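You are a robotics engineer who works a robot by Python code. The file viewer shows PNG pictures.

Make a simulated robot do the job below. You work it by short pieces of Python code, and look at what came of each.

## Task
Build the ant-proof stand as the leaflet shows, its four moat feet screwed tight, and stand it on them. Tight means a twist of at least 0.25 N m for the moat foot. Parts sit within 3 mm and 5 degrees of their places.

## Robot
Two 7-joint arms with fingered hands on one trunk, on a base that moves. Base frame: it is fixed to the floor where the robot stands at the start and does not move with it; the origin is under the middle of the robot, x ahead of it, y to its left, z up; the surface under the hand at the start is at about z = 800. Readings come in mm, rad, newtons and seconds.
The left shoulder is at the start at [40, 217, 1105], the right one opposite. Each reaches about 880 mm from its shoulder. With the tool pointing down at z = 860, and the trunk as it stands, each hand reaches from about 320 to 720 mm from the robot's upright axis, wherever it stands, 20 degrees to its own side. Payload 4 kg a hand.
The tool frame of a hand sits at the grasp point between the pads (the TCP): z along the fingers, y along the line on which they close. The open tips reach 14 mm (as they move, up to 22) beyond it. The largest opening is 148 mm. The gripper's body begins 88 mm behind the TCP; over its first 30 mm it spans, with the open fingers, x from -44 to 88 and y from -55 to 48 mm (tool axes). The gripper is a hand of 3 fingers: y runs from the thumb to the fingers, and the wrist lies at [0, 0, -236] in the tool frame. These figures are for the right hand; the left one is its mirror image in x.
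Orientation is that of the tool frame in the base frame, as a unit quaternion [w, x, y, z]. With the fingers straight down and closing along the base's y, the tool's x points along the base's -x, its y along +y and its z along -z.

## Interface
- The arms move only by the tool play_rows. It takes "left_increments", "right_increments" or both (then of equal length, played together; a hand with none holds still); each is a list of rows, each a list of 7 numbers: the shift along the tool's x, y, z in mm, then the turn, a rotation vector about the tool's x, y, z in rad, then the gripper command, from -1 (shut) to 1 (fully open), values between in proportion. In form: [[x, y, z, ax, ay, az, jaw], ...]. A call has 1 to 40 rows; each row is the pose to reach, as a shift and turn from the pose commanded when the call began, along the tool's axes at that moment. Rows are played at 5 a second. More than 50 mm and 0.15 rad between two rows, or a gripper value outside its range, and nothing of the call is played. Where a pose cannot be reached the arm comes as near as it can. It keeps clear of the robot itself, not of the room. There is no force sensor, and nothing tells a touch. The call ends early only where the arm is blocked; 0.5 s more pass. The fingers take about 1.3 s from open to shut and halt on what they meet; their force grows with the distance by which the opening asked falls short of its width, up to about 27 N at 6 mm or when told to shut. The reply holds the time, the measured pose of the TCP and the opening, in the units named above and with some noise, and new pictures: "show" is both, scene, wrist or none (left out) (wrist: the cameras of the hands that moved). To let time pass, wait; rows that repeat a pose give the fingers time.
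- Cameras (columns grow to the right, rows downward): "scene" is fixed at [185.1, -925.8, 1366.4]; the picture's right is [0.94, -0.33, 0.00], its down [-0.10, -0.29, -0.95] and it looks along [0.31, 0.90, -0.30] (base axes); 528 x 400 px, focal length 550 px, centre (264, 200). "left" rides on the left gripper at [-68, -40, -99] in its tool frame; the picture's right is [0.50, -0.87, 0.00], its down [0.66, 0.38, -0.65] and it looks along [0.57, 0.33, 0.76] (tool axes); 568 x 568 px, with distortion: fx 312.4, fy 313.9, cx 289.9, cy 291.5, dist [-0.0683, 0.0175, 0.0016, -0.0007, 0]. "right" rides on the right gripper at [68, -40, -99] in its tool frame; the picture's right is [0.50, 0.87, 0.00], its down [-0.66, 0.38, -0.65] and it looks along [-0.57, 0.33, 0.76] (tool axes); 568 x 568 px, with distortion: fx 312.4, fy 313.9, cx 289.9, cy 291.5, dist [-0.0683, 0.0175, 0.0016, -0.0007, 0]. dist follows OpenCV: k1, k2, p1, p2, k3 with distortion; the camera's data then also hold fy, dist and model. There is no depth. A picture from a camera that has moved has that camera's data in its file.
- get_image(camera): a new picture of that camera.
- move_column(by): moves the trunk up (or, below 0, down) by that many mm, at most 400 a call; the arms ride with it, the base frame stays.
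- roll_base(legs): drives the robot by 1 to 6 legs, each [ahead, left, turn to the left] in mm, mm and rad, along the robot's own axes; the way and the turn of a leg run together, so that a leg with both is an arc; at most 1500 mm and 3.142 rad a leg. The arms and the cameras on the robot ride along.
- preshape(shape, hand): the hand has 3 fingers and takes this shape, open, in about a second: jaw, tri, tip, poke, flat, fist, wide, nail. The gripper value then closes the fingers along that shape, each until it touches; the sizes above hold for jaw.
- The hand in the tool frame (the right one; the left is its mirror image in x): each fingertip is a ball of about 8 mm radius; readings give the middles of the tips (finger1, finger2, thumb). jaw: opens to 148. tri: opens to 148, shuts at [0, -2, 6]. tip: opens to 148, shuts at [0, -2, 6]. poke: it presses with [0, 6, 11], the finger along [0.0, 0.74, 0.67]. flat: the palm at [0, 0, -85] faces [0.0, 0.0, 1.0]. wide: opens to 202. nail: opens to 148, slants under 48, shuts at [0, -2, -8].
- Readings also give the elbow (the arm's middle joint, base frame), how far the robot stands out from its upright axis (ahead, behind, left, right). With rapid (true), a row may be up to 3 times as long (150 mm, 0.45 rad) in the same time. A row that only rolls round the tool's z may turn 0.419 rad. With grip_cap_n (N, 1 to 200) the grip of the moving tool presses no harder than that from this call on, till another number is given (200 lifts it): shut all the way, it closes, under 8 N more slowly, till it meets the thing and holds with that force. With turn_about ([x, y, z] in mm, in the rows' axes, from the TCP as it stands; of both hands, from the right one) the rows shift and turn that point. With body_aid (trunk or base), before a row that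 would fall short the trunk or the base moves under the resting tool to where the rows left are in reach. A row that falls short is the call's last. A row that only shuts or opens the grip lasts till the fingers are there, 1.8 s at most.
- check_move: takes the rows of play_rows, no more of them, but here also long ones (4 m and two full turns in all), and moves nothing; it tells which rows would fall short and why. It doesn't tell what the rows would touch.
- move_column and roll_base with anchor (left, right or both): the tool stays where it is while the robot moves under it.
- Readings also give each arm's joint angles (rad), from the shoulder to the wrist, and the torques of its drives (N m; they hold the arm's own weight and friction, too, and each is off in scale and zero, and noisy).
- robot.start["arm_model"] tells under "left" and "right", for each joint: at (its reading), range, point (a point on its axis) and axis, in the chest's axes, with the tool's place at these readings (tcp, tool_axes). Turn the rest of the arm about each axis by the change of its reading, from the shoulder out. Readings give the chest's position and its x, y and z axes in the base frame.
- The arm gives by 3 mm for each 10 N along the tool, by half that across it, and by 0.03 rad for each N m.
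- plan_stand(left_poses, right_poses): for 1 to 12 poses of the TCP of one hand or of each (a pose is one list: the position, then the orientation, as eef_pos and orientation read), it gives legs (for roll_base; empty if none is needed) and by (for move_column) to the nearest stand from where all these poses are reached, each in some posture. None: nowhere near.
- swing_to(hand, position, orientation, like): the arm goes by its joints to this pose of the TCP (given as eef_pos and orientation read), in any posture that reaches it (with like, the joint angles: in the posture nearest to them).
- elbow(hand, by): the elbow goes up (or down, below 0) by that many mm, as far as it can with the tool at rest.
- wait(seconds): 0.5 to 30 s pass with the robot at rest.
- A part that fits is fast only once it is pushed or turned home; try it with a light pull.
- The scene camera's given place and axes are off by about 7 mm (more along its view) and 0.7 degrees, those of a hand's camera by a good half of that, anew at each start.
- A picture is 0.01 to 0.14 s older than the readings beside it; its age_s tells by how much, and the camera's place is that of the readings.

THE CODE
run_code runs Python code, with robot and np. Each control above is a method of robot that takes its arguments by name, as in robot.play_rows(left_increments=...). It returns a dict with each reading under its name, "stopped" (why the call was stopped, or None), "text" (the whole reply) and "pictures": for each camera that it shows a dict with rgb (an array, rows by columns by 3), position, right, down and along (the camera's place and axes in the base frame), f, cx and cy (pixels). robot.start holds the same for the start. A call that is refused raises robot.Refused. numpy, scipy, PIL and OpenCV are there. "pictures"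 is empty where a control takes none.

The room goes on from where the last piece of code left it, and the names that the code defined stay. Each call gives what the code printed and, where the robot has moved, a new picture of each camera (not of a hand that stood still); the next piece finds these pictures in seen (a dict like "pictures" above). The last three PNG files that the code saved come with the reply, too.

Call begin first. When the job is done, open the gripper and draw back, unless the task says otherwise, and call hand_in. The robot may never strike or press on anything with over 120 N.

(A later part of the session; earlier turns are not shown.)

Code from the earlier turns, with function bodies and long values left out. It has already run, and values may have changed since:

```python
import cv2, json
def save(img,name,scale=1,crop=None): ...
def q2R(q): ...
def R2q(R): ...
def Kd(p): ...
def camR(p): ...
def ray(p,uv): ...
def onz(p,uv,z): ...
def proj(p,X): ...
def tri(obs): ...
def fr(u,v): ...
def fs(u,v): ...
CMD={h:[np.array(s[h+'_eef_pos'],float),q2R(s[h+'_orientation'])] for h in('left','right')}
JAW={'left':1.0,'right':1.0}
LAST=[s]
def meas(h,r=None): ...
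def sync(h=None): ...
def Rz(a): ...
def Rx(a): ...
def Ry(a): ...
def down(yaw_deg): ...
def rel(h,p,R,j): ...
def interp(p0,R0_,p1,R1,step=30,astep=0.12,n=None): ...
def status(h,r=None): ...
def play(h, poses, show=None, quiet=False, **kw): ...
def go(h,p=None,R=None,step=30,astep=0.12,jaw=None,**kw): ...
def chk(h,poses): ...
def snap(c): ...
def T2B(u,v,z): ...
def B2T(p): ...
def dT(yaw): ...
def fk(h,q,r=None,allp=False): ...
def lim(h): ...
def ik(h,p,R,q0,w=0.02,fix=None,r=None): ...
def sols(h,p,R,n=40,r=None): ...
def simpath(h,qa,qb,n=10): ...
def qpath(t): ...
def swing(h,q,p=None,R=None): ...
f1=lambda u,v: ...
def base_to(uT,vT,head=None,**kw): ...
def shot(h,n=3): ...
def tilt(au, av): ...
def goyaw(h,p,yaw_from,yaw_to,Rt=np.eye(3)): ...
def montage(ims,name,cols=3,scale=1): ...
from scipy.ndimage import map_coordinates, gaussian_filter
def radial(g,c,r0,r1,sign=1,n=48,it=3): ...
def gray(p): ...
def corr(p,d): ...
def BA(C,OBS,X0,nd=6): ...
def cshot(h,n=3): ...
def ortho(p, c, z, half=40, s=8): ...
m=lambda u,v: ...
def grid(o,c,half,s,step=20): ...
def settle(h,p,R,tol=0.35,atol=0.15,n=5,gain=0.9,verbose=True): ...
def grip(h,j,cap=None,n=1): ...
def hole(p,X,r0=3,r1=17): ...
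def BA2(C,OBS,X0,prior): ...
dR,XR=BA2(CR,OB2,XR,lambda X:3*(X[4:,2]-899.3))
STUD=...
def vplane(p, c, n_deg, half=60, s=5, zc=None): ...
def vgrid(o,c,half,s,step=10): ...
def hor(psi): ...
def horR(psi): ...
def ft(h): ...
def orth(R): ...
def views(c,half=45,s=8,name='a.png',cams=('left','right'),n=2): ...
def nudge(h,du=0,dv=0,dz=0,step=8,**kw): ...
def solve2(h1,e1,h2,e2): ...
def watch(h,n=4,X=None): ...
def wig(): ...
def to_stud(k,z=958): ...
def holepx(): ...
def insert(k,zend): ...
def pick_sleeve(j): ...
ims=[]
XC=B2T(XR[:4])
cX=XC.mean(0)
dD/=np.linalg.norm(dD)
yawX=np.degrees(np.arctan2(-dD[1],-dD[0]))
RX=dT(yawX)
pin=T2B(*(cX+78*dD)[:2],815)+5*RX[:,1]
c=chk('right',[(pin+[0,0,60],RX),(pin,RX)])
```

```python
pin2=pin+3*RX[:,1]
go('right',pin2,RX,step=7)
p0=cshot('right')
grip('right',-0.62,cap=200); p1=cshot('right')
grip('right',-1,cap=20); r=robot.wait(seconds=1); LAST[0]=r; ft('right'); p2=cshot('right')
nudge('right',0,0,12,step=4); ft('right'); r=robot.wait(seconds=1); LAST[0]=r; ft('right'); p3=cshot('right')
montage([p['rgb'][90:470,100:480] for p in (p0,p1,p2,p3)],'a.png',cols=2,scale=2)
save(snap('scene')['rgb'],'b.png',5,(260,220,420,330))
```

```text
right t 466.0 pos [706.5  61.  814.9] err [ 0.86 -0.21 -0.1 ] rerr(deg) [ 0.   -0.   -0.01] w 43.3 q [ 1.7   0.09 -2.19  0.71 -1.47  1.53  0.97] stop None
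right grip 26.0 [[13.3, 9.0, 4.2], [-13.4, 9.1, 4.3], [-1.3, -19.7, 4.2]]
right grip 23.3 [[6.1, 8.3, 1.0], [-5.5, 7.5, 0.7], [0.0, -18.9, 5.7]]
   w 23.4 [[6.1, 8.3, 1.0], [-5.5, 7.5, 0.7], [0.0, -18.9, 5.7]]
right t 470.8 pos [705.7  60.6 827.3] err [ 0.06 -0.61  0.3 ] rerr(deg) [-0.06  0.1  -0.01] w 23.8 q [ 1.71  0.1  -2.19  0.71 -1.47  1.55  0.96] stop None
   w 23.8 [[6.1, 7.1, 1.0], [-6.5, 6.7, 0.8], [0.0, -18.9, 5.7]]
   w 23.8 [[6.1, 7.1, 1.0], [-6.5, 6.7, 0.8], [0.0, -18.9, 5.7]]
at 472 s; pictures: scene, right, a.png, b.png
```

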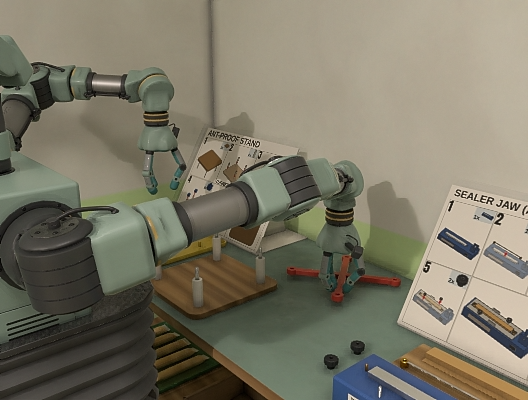

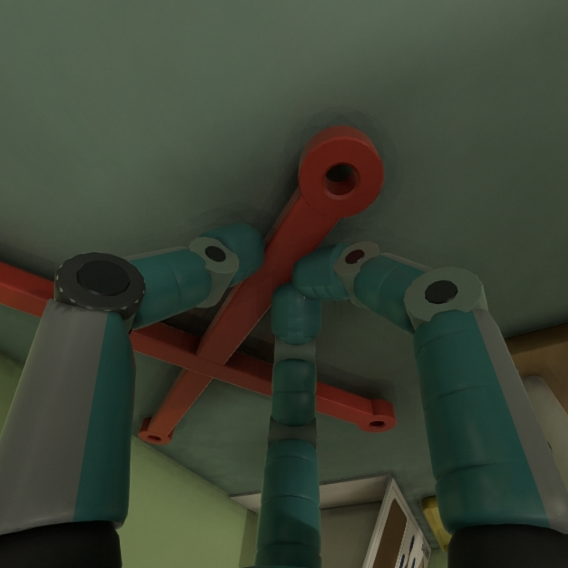

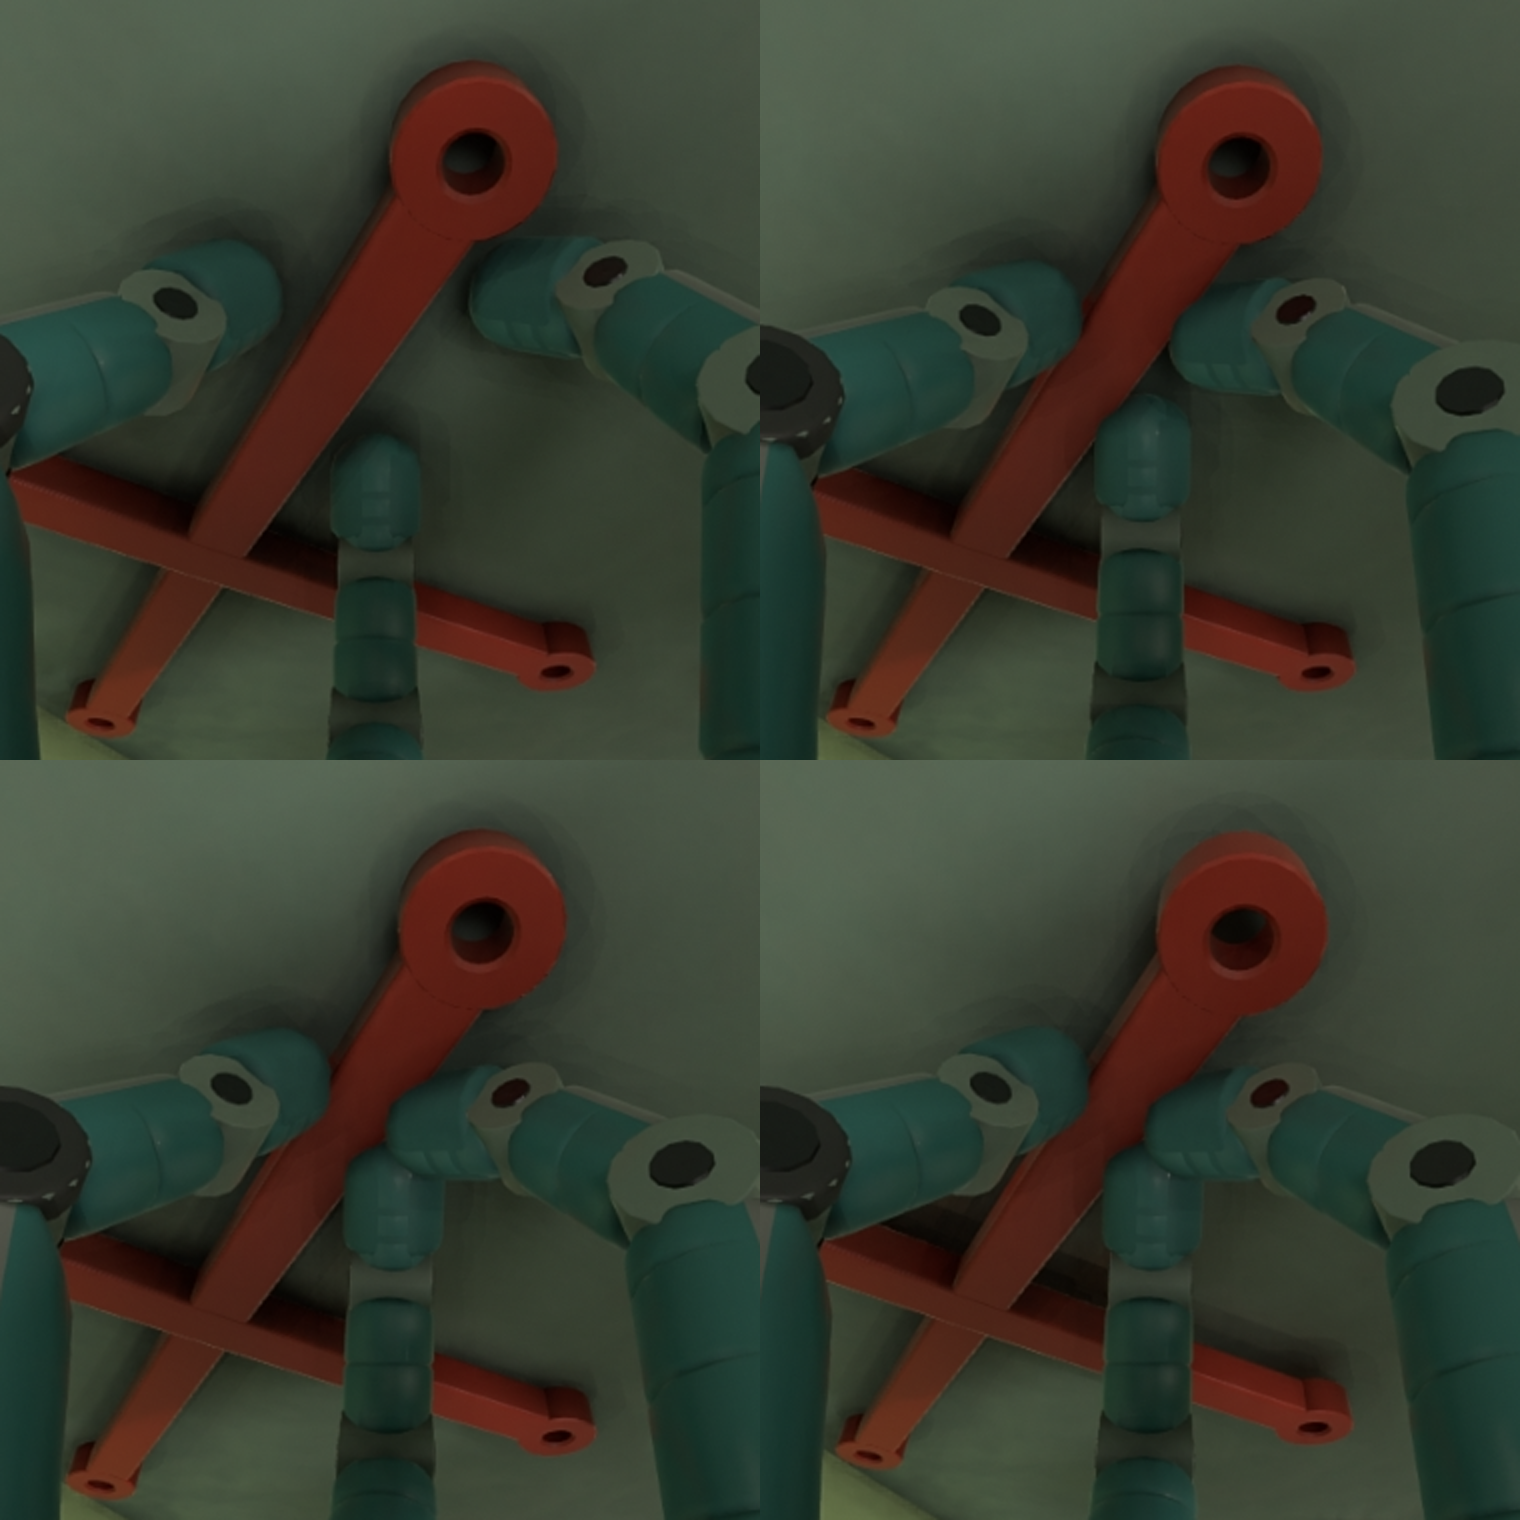

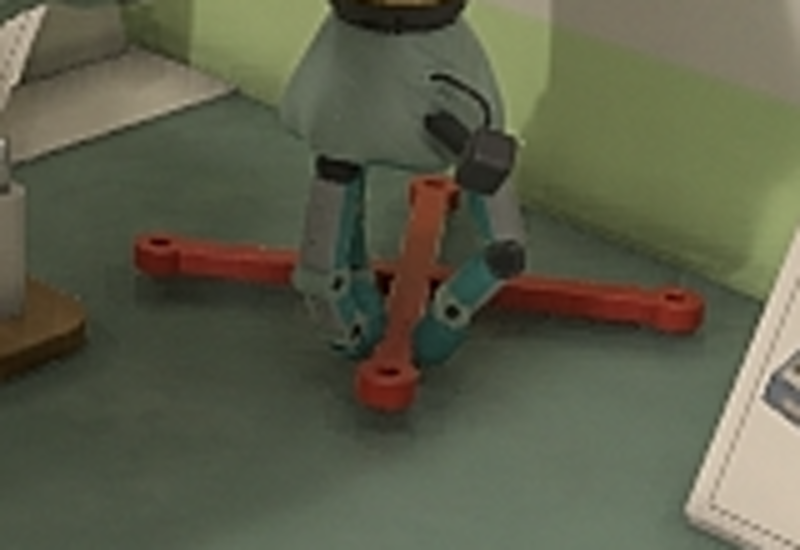

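```python
nudge('right',-110,-50,-4,step=12); ft('right')
nudge('right',0,0,-8,step=3)
grip('right',-0.42,cap=200)
nudge('right',0,0,50,step=15)
go('right',T2B(590,-245,940),dT(10))
pa=cshot('right')
def cross_holes(p,guess,z=809.6):
    out=[]
    for g_ in guess:
        uv=proj(p,T2B(g_[0],g_[1],z))[0]
        o=ortho(p,g_,z,16,8); g=gaussian_filter(o[...,0].astype(float),2)
        # darkest blob as start
        gg=gaussian_filter(g,10); msk=np.hypot(*np.meshgrid(np.arange(256)-127.5,np.arange(256)-127.5))>64; gg[msk]=1e9
        y,x=np.unravel_index(np.argmin(gg),gg.shape)
        c,e=radial(g,(x,y),22,55)
        out.append([g_[0]-(c[1]-127.5)/8,g_[1]-(c[0]-127.5)/8,z,e[1][0]/8,e[1][1]/8])
    return np.array(out)
g0=XC+[-110,-50,0]
save(grid(ortho(pa,g0.mean(0),809.6,130,3.5),g0.mean(0),130,3.5),'a.png')
print(cross_holes(pa,g0))
```

```text
right t 475.4 pos [621.  -26.5 822.3] err [-0.32 -1.17 -0.7 ] rerr(deg) [ 0.   -0.   -0.01] w 22.8 q [ 1.88  0.45 -2.2   1.53 -1.6   1.31  1.48] stop None
   w 22.8 [[4.7, 7.1, -0.1], [-6.8, 7.1, 1.2], [0.8, -20.1, 5.1]]
right t 476.4 pos [622.2 -25.6 814.4] err [ 0.88 -0.27 -0.6 ] rerr(deg) [-0.04 -0.16 -0.17] w 22.9 q [ 1.87  0.45 -2.21  1.52 -1.61  1.29  1.48] stop None
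right grip 43.4 [[25.2, 16.3, 6.6], [-25.1, 14.2, 5.8], [-0.2, -30.2, 6.1]]
right t 479.4 pos [620.9 -26.9 864.2] err [-0.42 -1.57 -0.8 ] rerr(deg) [-0.04 -0.16 -0.01] w 43.4 q [ 1.96  0.45 -2.19  1.53 -1.57  1.38  1.42] stop None
right t 480.8 pos [638.8 -13.1 938.8] err [ 0.11  0.85 -1.2 ] rerr(deg) [-0.14  0.08 -0.09] w 43.4 q [ 2.08  0.39 -2.2   1.38 -1.47  1.54  1.7 ] stop None
[[ 562.83 -105.48  809.6    10.21   13.62]
 [ 737.49 -136.3   809.6     9.04   14.1 ]
 [ 707.75 -310.77  809.6     9.8    10.27]
 [ 539.18 -277.8   809.6    10.09   10.83]]
at 481 s; pictures: scene, right, a.png
```

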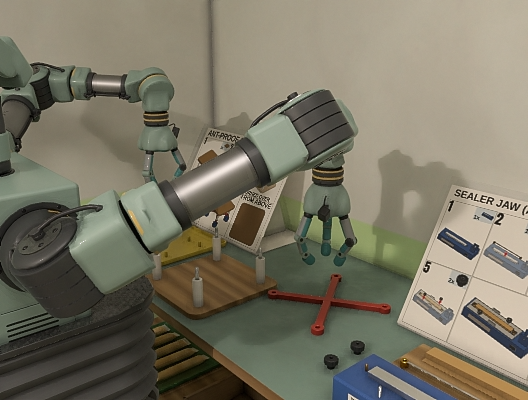

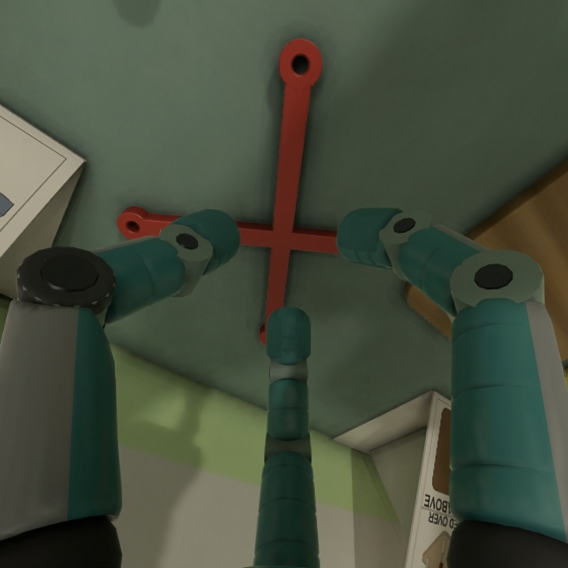

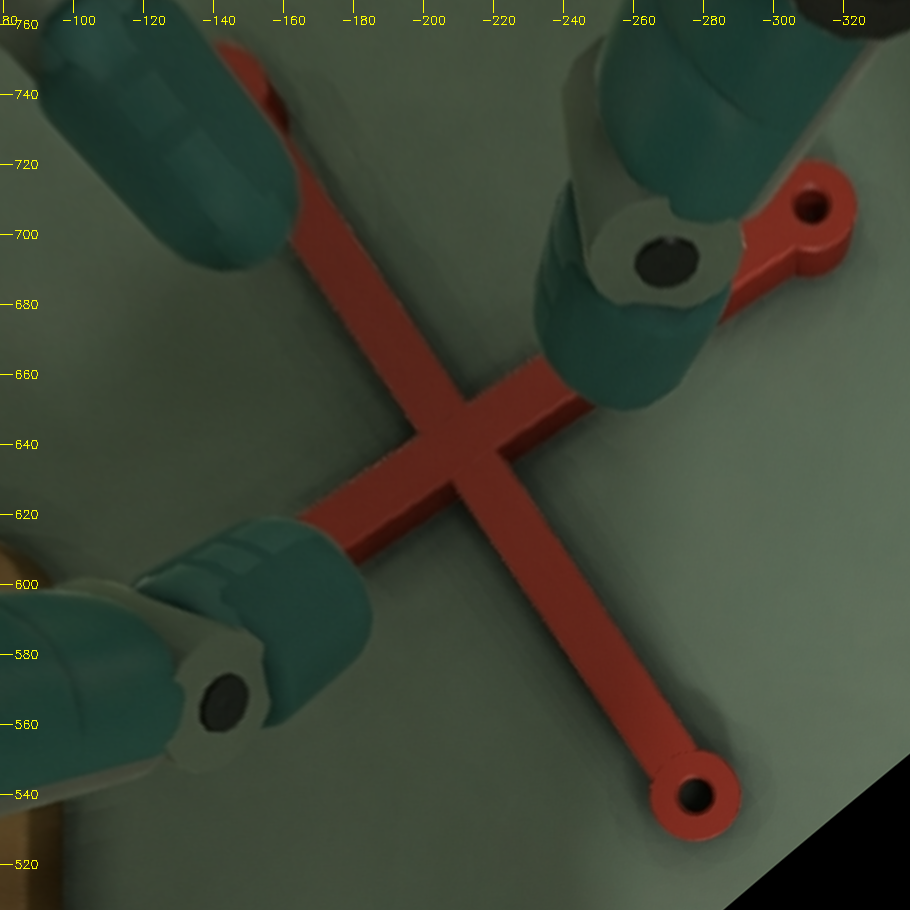

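```python
cX=np.array([639.8,-210.9,809.6]); yawX=-11.07; RX=dT(yawX)
pin=T2B(cX[0],cX[1],814.5)-13.5*RX[:,1]
grip('right',-0.3)
go('right',pin+[0,0,45],RX); go('right',pin+[0,0,18],RX,step=10)
def tips_on(p,c,z,h='right',half=60,s=6):
    o=grid(ortho(p,c,z,half,s),c,half,s,10); pm,Rm=meas(h)
    for f in LAST[0][h+'_fingertips']:
        w=B2T(pm+Rm@np.array(f)); cv2.circle(o,(int((c[1]+half-w[1])*s),int((c[0]+half-w[0])*s)),8*s,(0,255,255),1)
    return o
p=cshot('right'); save(tips_on(p,cX,809.6),'a.png'); print(B2T(meas('right')[0]),B2T(pin))
```

```text
right grip 52.3 [[29.3, 17.0, 5.8], [-29.3, 17.1, 6.0], [-0.3, -34.0, 6.1]]
right t 483.0 pos [675.7  21.3 858.5] err [ 0.6  -1.33 -1.  ] rerr(deg) [-0.23 -0.02 -0.13] w 52.4 q [ 1.87  0.27 -2.21  1.12 -1.47  1.46  2.01] stop None
right t 484.1 pos [675.5  23.5 831.9] err [ 0.4   0.87 -0.6 ] rerr(deg) [-0.23 -0.02 -0.02] w 52.4 q [ 1.82  0.26 -2.21  1.11 -1.48  1.42  2.03] stop None
[ 637.89 -223.48  831.9 ] [ 637.21 -224.15  814.5 ]
at 484 s; pictures: scene, right, a.png
```

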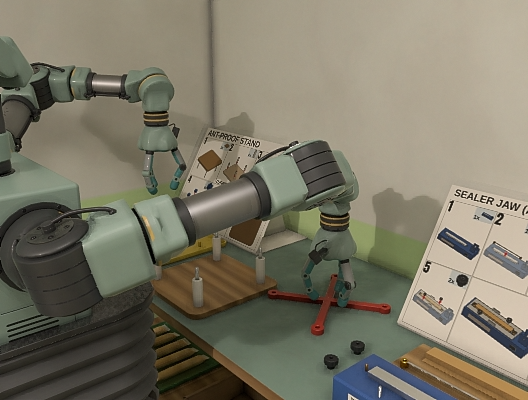

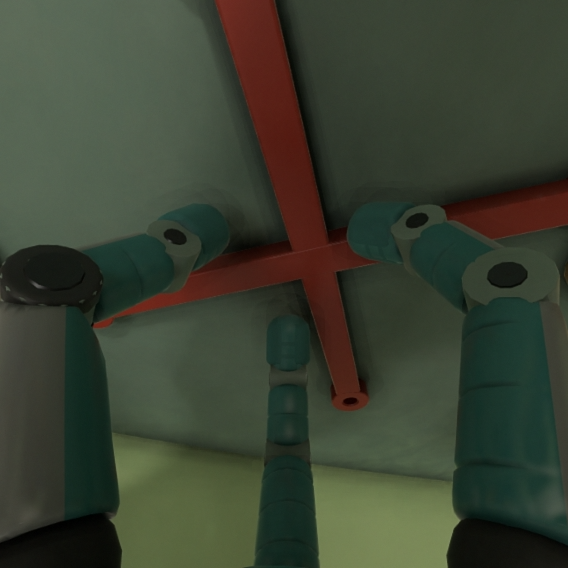

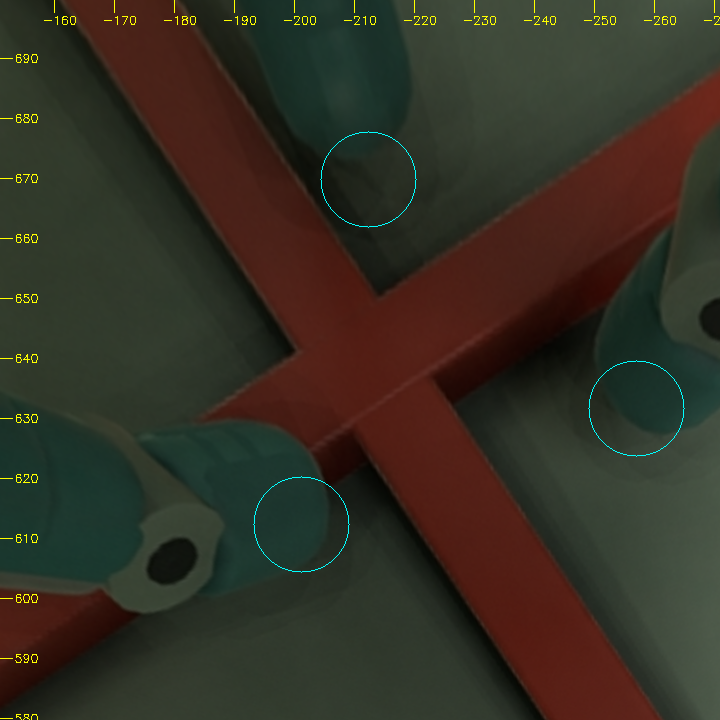

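```python
pin2=pin-2.5*RX[:,1]
go('right',pin2,RX,step=6)
p0=cshot('right')
grip('right',-1,cap=14); r=robot.wait(seconds=1); LAST[0]=r; ft('right'); p1=cshot('right')
nudge('right',0,0,15,step=4); ft('right'); p2=cshot('right'); r=robot.wait(seconds=2); LAST[0]=r; ft('right'); p3=cshot('right')
montage([p['rgb'][90:470,100:480] for p in (p0,p1,p2,p3)],'a.png',cols=2,scale=2)
save(snap('scene')['rgb'],'b.png',5,(250,240,410,350))
```

```text
right t 485.2 pos [676.6  20.  814.1] err [ 1.05 -0.17 -0.4 ] rerr(deg) [-0.11 -0.01 -0.13] w 52.4 q [ 1.79  0.27 -2.21  1.11 -1.49  1.39  2.05] stop None
right grip 19.4 [[19.3, 11.2, 5.0], [-19.1, 11.0, 4.7], [0.2, -7.8, 4.0]]
   w 19.5 [[20.3, 12.1, 4.8], [-19.1, 11.0, 4.7], [0.2, -7.8, 4.0]]
right t 490.4 pos [677.6  19.6 829.4] err [ 2.05 -0.57 -0.1 ] rerr(deg) [-0.23 -0.02 -0.02] w 19.5 q [ 1.82  0.27 -2.2   1.12 -1.49  1.41  2.04] stop None
   w 19.5 [[20.3, 12.1, 4.8], [-19.1, 11.0, 4.7], [0.2, -7.8, 4.0]]
   w 19.0 [[19.7, 11.1, 6.0], [-19.1, 11.0, 4.7], [0.2, -7.8, 4.0]]
at 492 s; pictures: scene, right, a.png, b.png
```

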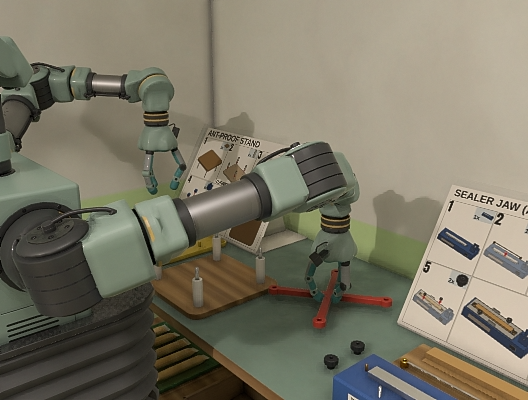

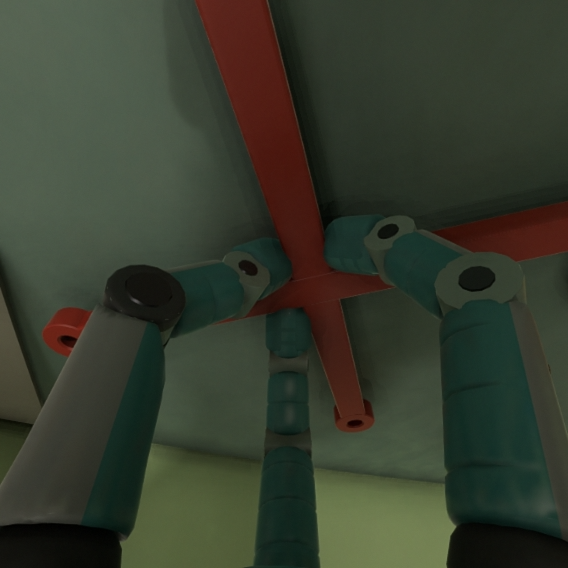

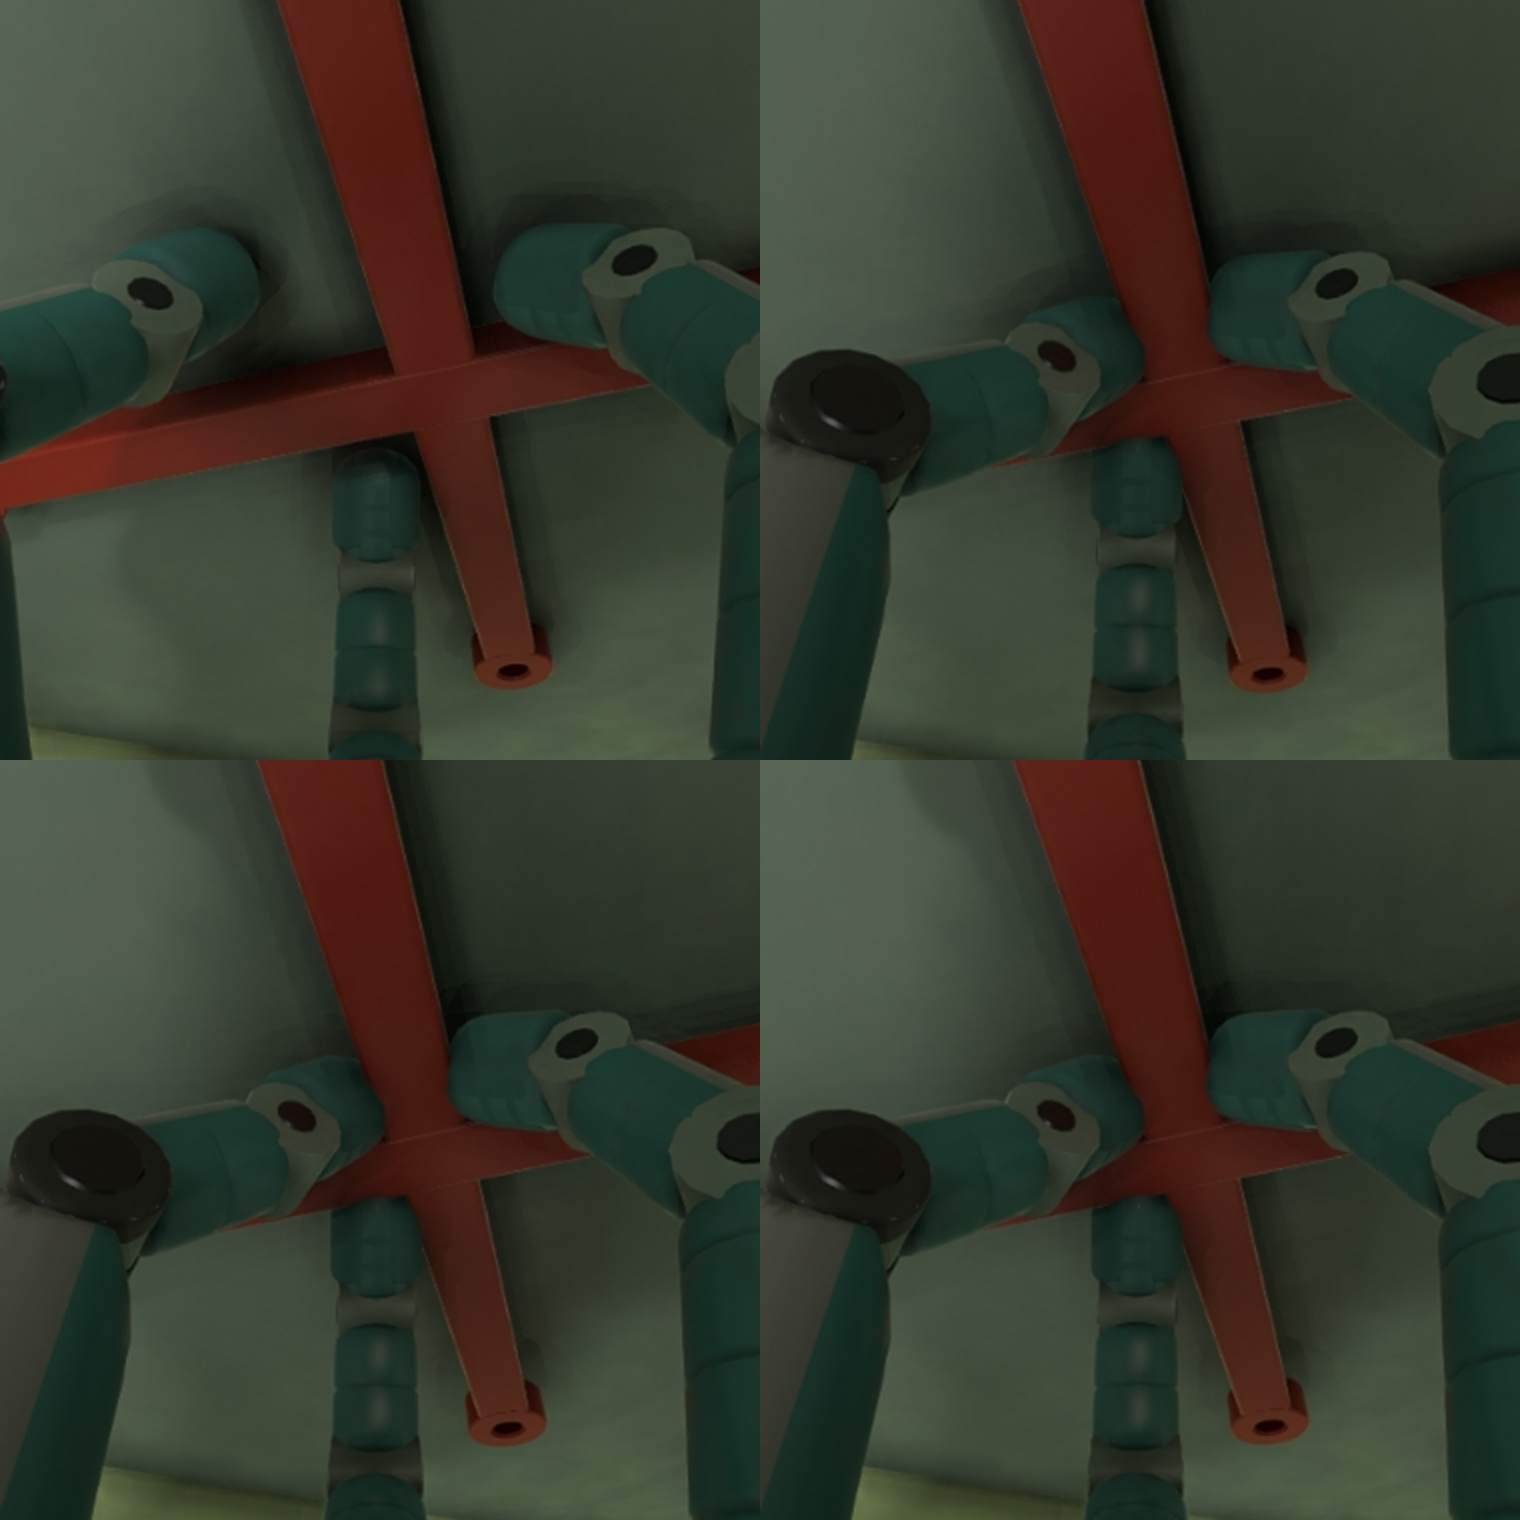

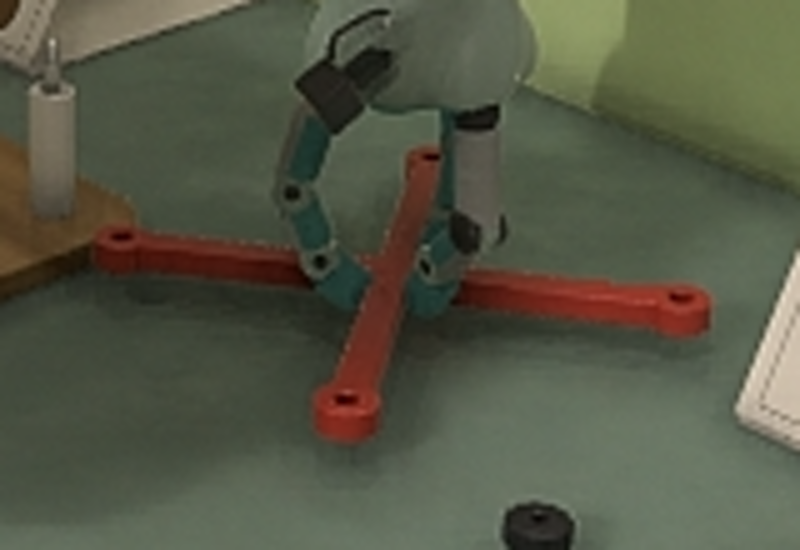

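```python
nudge('right',0,0,105,step=12); ft('right')
RB=dT(-0.3); cB=np.mean([STUD[k] for k in STUD],0); print(cB)
pB=T2B(cB[0],cB[1],935)-12.5*RB[:,1]
go('right',pB,RB,step=12); ft('right')
grip('left',1)
Rls=tilt(-20,0)@dT(-240)
c=chk('left',[(T2B(495,250,935),Rls)])
if 'every row' in c['text']:
    go('left',T2B(495,250,935),Rls); print(B2T(LAST[0]['left_elbow']))
pl=cshot('left'); pr=cshot('right')
montage([pl['rgb'][::-1,::-1],pr['rgb'][::-1,::-1]],'a.png',cols=2,scale=1.7)
```

```text
right t 494.6 pos [677.6  20.  933. ] err [ 2.05 -0.17 -1.5 ] rerr(deg) [-0.23 -0.02 -0.13] w 19.0 q [ 1.99  0.26 -2.2   1.07 -1.45  1.62  1.9 ] stop None
   w 19.0 [[20.3, 12.1, 4.7], [-19.1, 11.0, 4.7], [0.2, -7.8, 4.0]]
[495.42  28.18 899.3 ]
right t 500.1 pos [456.5 194.9 934.4] err [ 0.67  0.36 -0.6 ] rerr(deg) [-0.05 -0.36 -0.27] w 18.5 q [ 2.06 -0.1  -2.01  1.37 -1.41  1.48  2.41] stop None
   w 18.5 [[20.2, 10.9, 4.8], [-19.1, 11.0, 4.7], [0.6, -6.2, 5.3]]
left grip 145.6 [[-71.1, 41.1, 4.2], [70.5, 41.4, 5.9], [0.3, -81.0, 5.3]]
every row is in reach
left fingertips at the last pose, as now bent (base frame): [[290.0, 420.0, 916.0], [398.0, 338.0, 958.0], [423.0, 471.0, 915.0]]
left t 505.6 pos [370.6 411.6 934.8] err [ 0.23 -1.13 -0.2 ] rerr(deg) [-0.19  0.16 -0.27] w 145.6 q [ 2.03  1.09 -1.98  1.69 -1.56  1.63  0.55] stop None
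[ 238.32  451.04 1160.7 ]
at 506 s; pictures: scene, right, left, a.png
```

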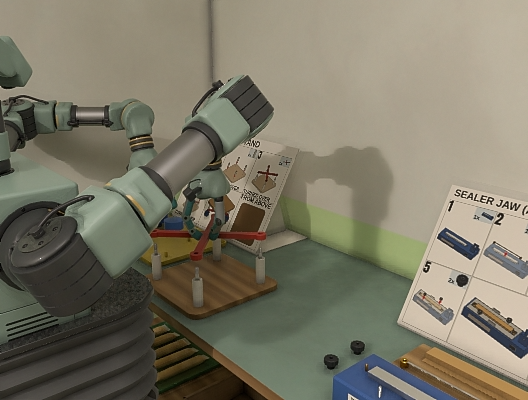

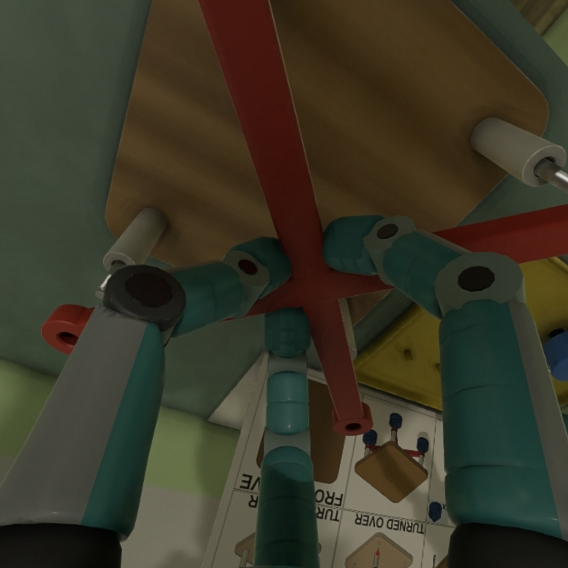

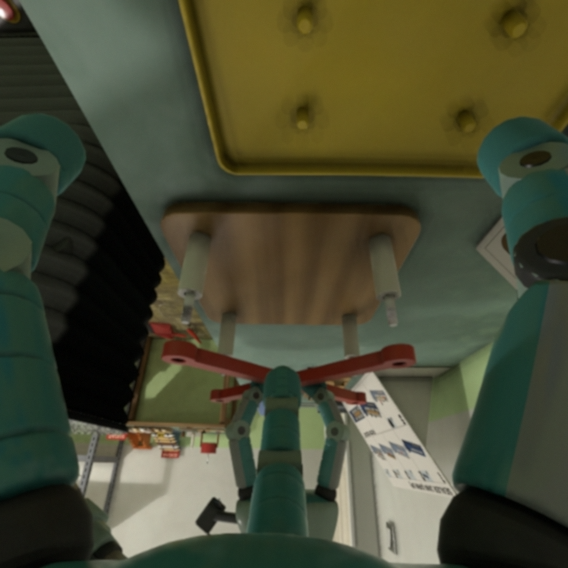

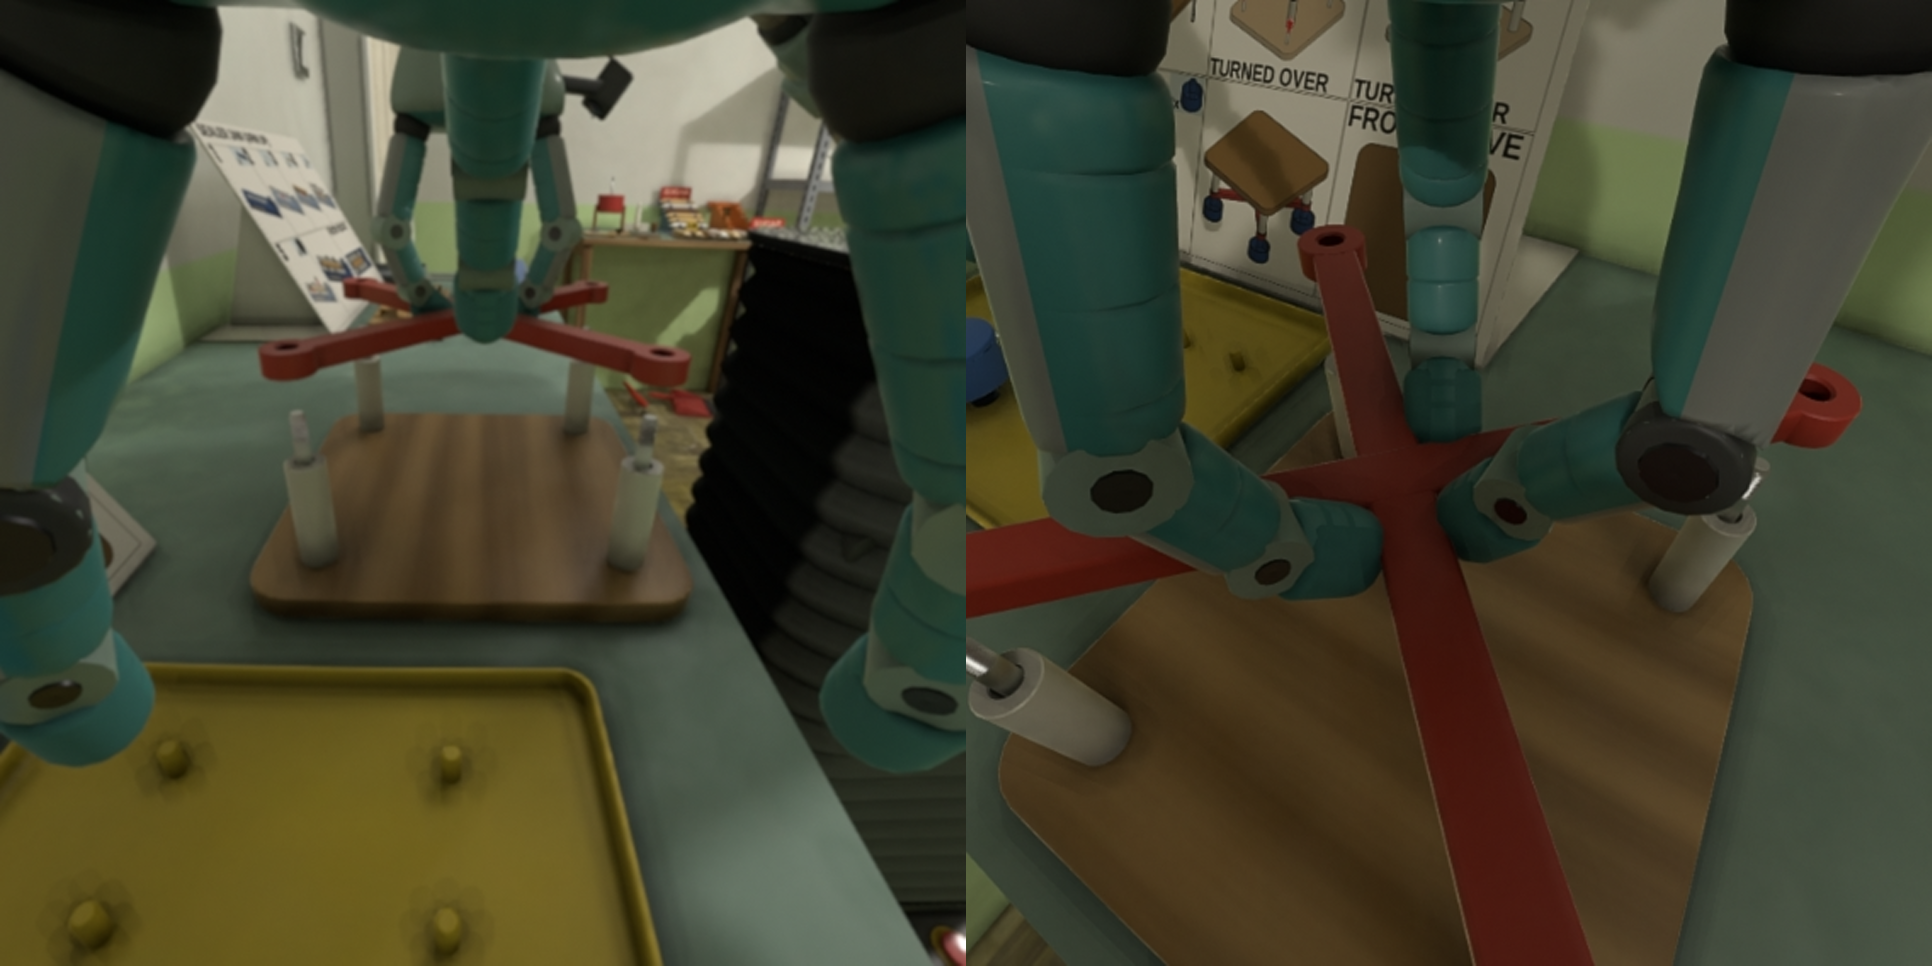

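```python
nudge('right',0,0,-14,step=7)
def tile(p,c,half=22,s=8,lab=''):
    d=np.array(c)[:2]-B2T(p['position'])[:2]; hd=np.degrees(np.arctan2(d[1],d[0]))-90
    o=vgrid(vplane(p,np.array(c,float),hd,half,s),c,half,s); cv2.line(o,(half*s,0),(half*s,2*half*s),(0,255,255),1)
    cv2.putText(o,'%s %.0f'%(lab,hd),(60,2*half*s-10),0,0.6,(255,255,0),1); return o
def four():
    pl=cshot('left'); pr=cshot('right')
    montage([tile(pl,STUD[k],lab='L '+k) for k in('FL','NL','FR','NR')]+[tile(pr,STUD[k],lab='R '+k) for k in('FL','NL','FR')],'a.png',cols=4); return pl,pr
pl,pr=four()
```

```text
right t 506.9 pos [456.7 195.3 919.6] err [ 0.87  0.76 -1.4 ] rerr(deg) [-0.05 -0.36 -0.27] w 19.5 q [ 2.03 -0.1  -2.02  1.38 -1.42  1.46  2.43] stop None
at 507 s; pictures: scene, right, a.png
```

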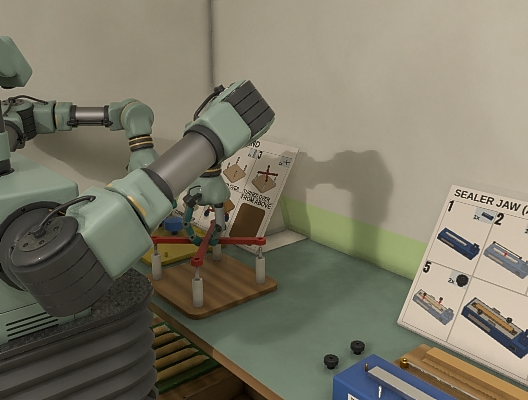

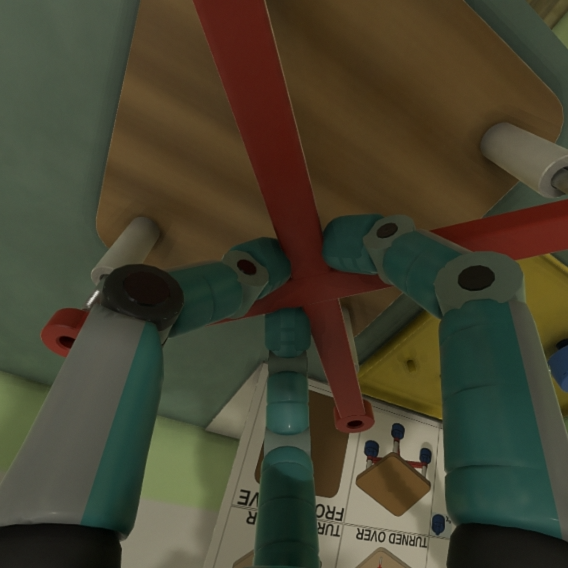

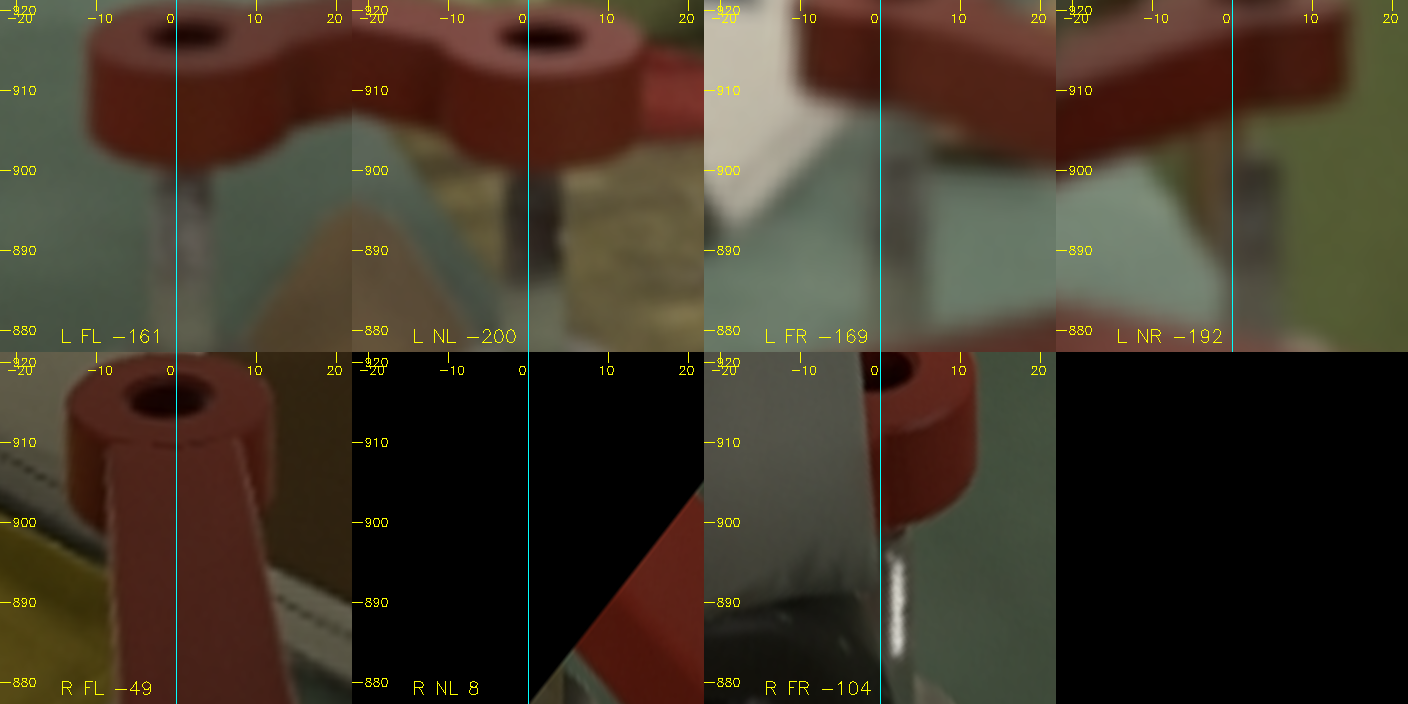

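```python
def adj(h,du,dv,dz,dyaw,about,step=4):
    p,R=CMD[h]; c=T2B(about[0],about[1],p[2]); Q=Rz(np.radians(dyaw))
    return go(h,c+Q@(p-c)+T2B(du,dv,dz),Q@R,step=step)
adj('right',0.45,0,-3.5,-0.5,cB)
pl,pr=four()
```

```text
right t 507.8 pos [456.2 193.4 917.1] err [ 0.05 -1.27 -0.4 ] rerr(deg) [-0.05 -0.36  0.23] w 19.2 q [ 2.03 -0.1  -2.02  1.39 -1.42  1.45  2.44] stop None
at 508 s; pictures: scene, right, a.png
```

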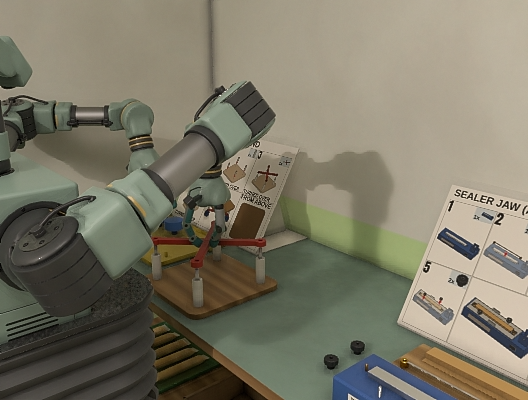

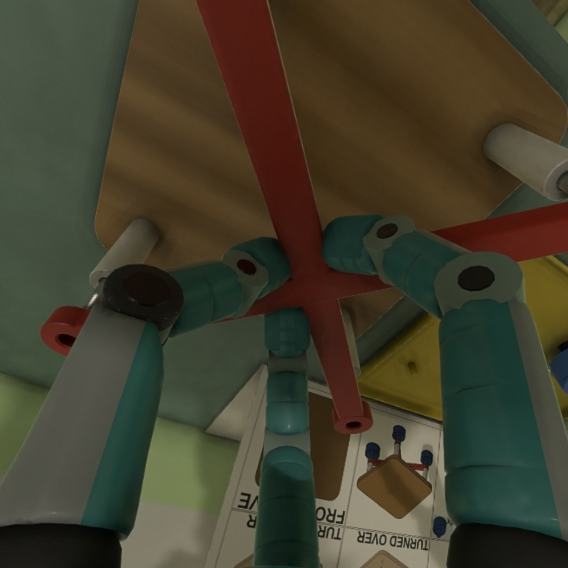

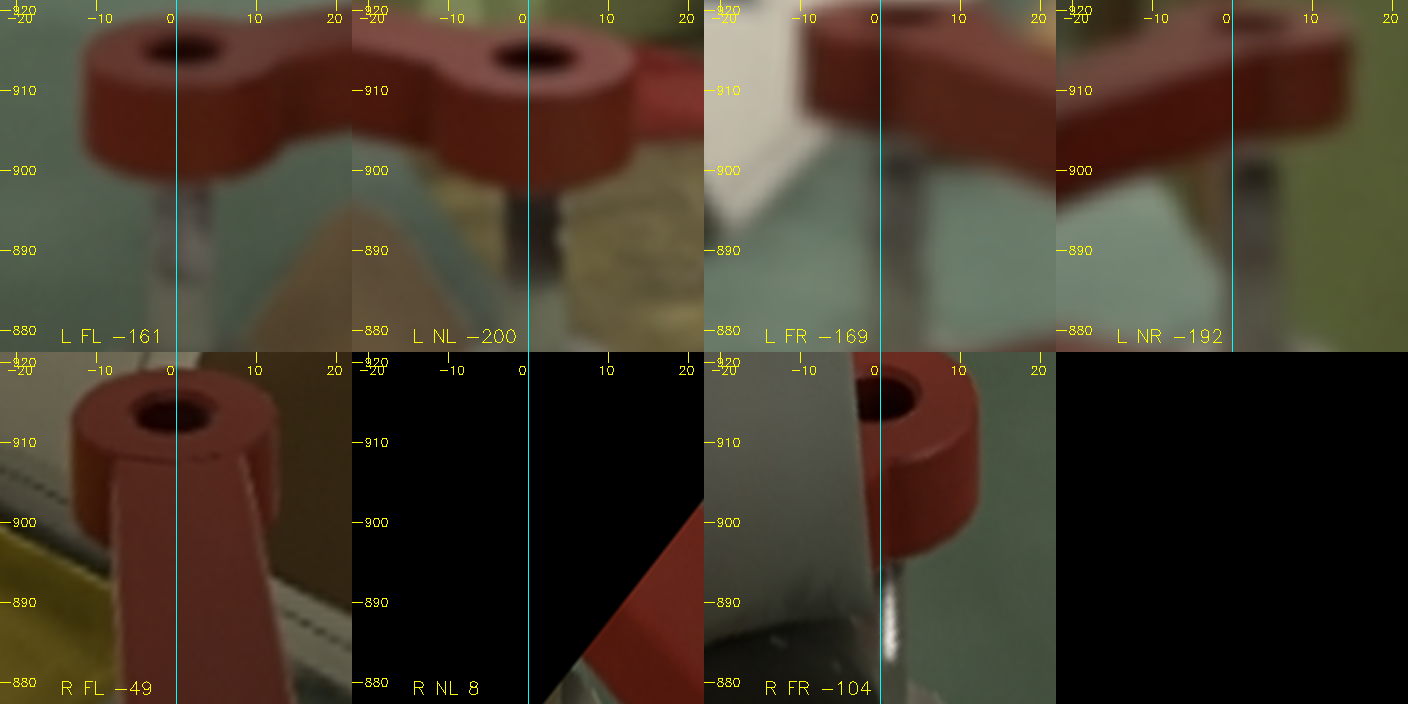

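```python
nudge('right',0,0.4,-9,step=2); ft('right')
pl,pr=four()
```

```text
right t 509.5 pos [457.6 193.5 907.2] err [ 1.6  -1.54 -1.3 ] rerr(deg) [-0.05 -0.36  0.23] w 19.2 q [ 2.01 -0.1  -2.03  1.4  -1.43  1.43  2.46] stop None
   w 19.2 [[20.2, 10.9, 4.8], [-20.4, 10.7, 5.1], [-0.3, -7.6, 4.8]]
at 509 s; pictures: scene, right, a.png
```

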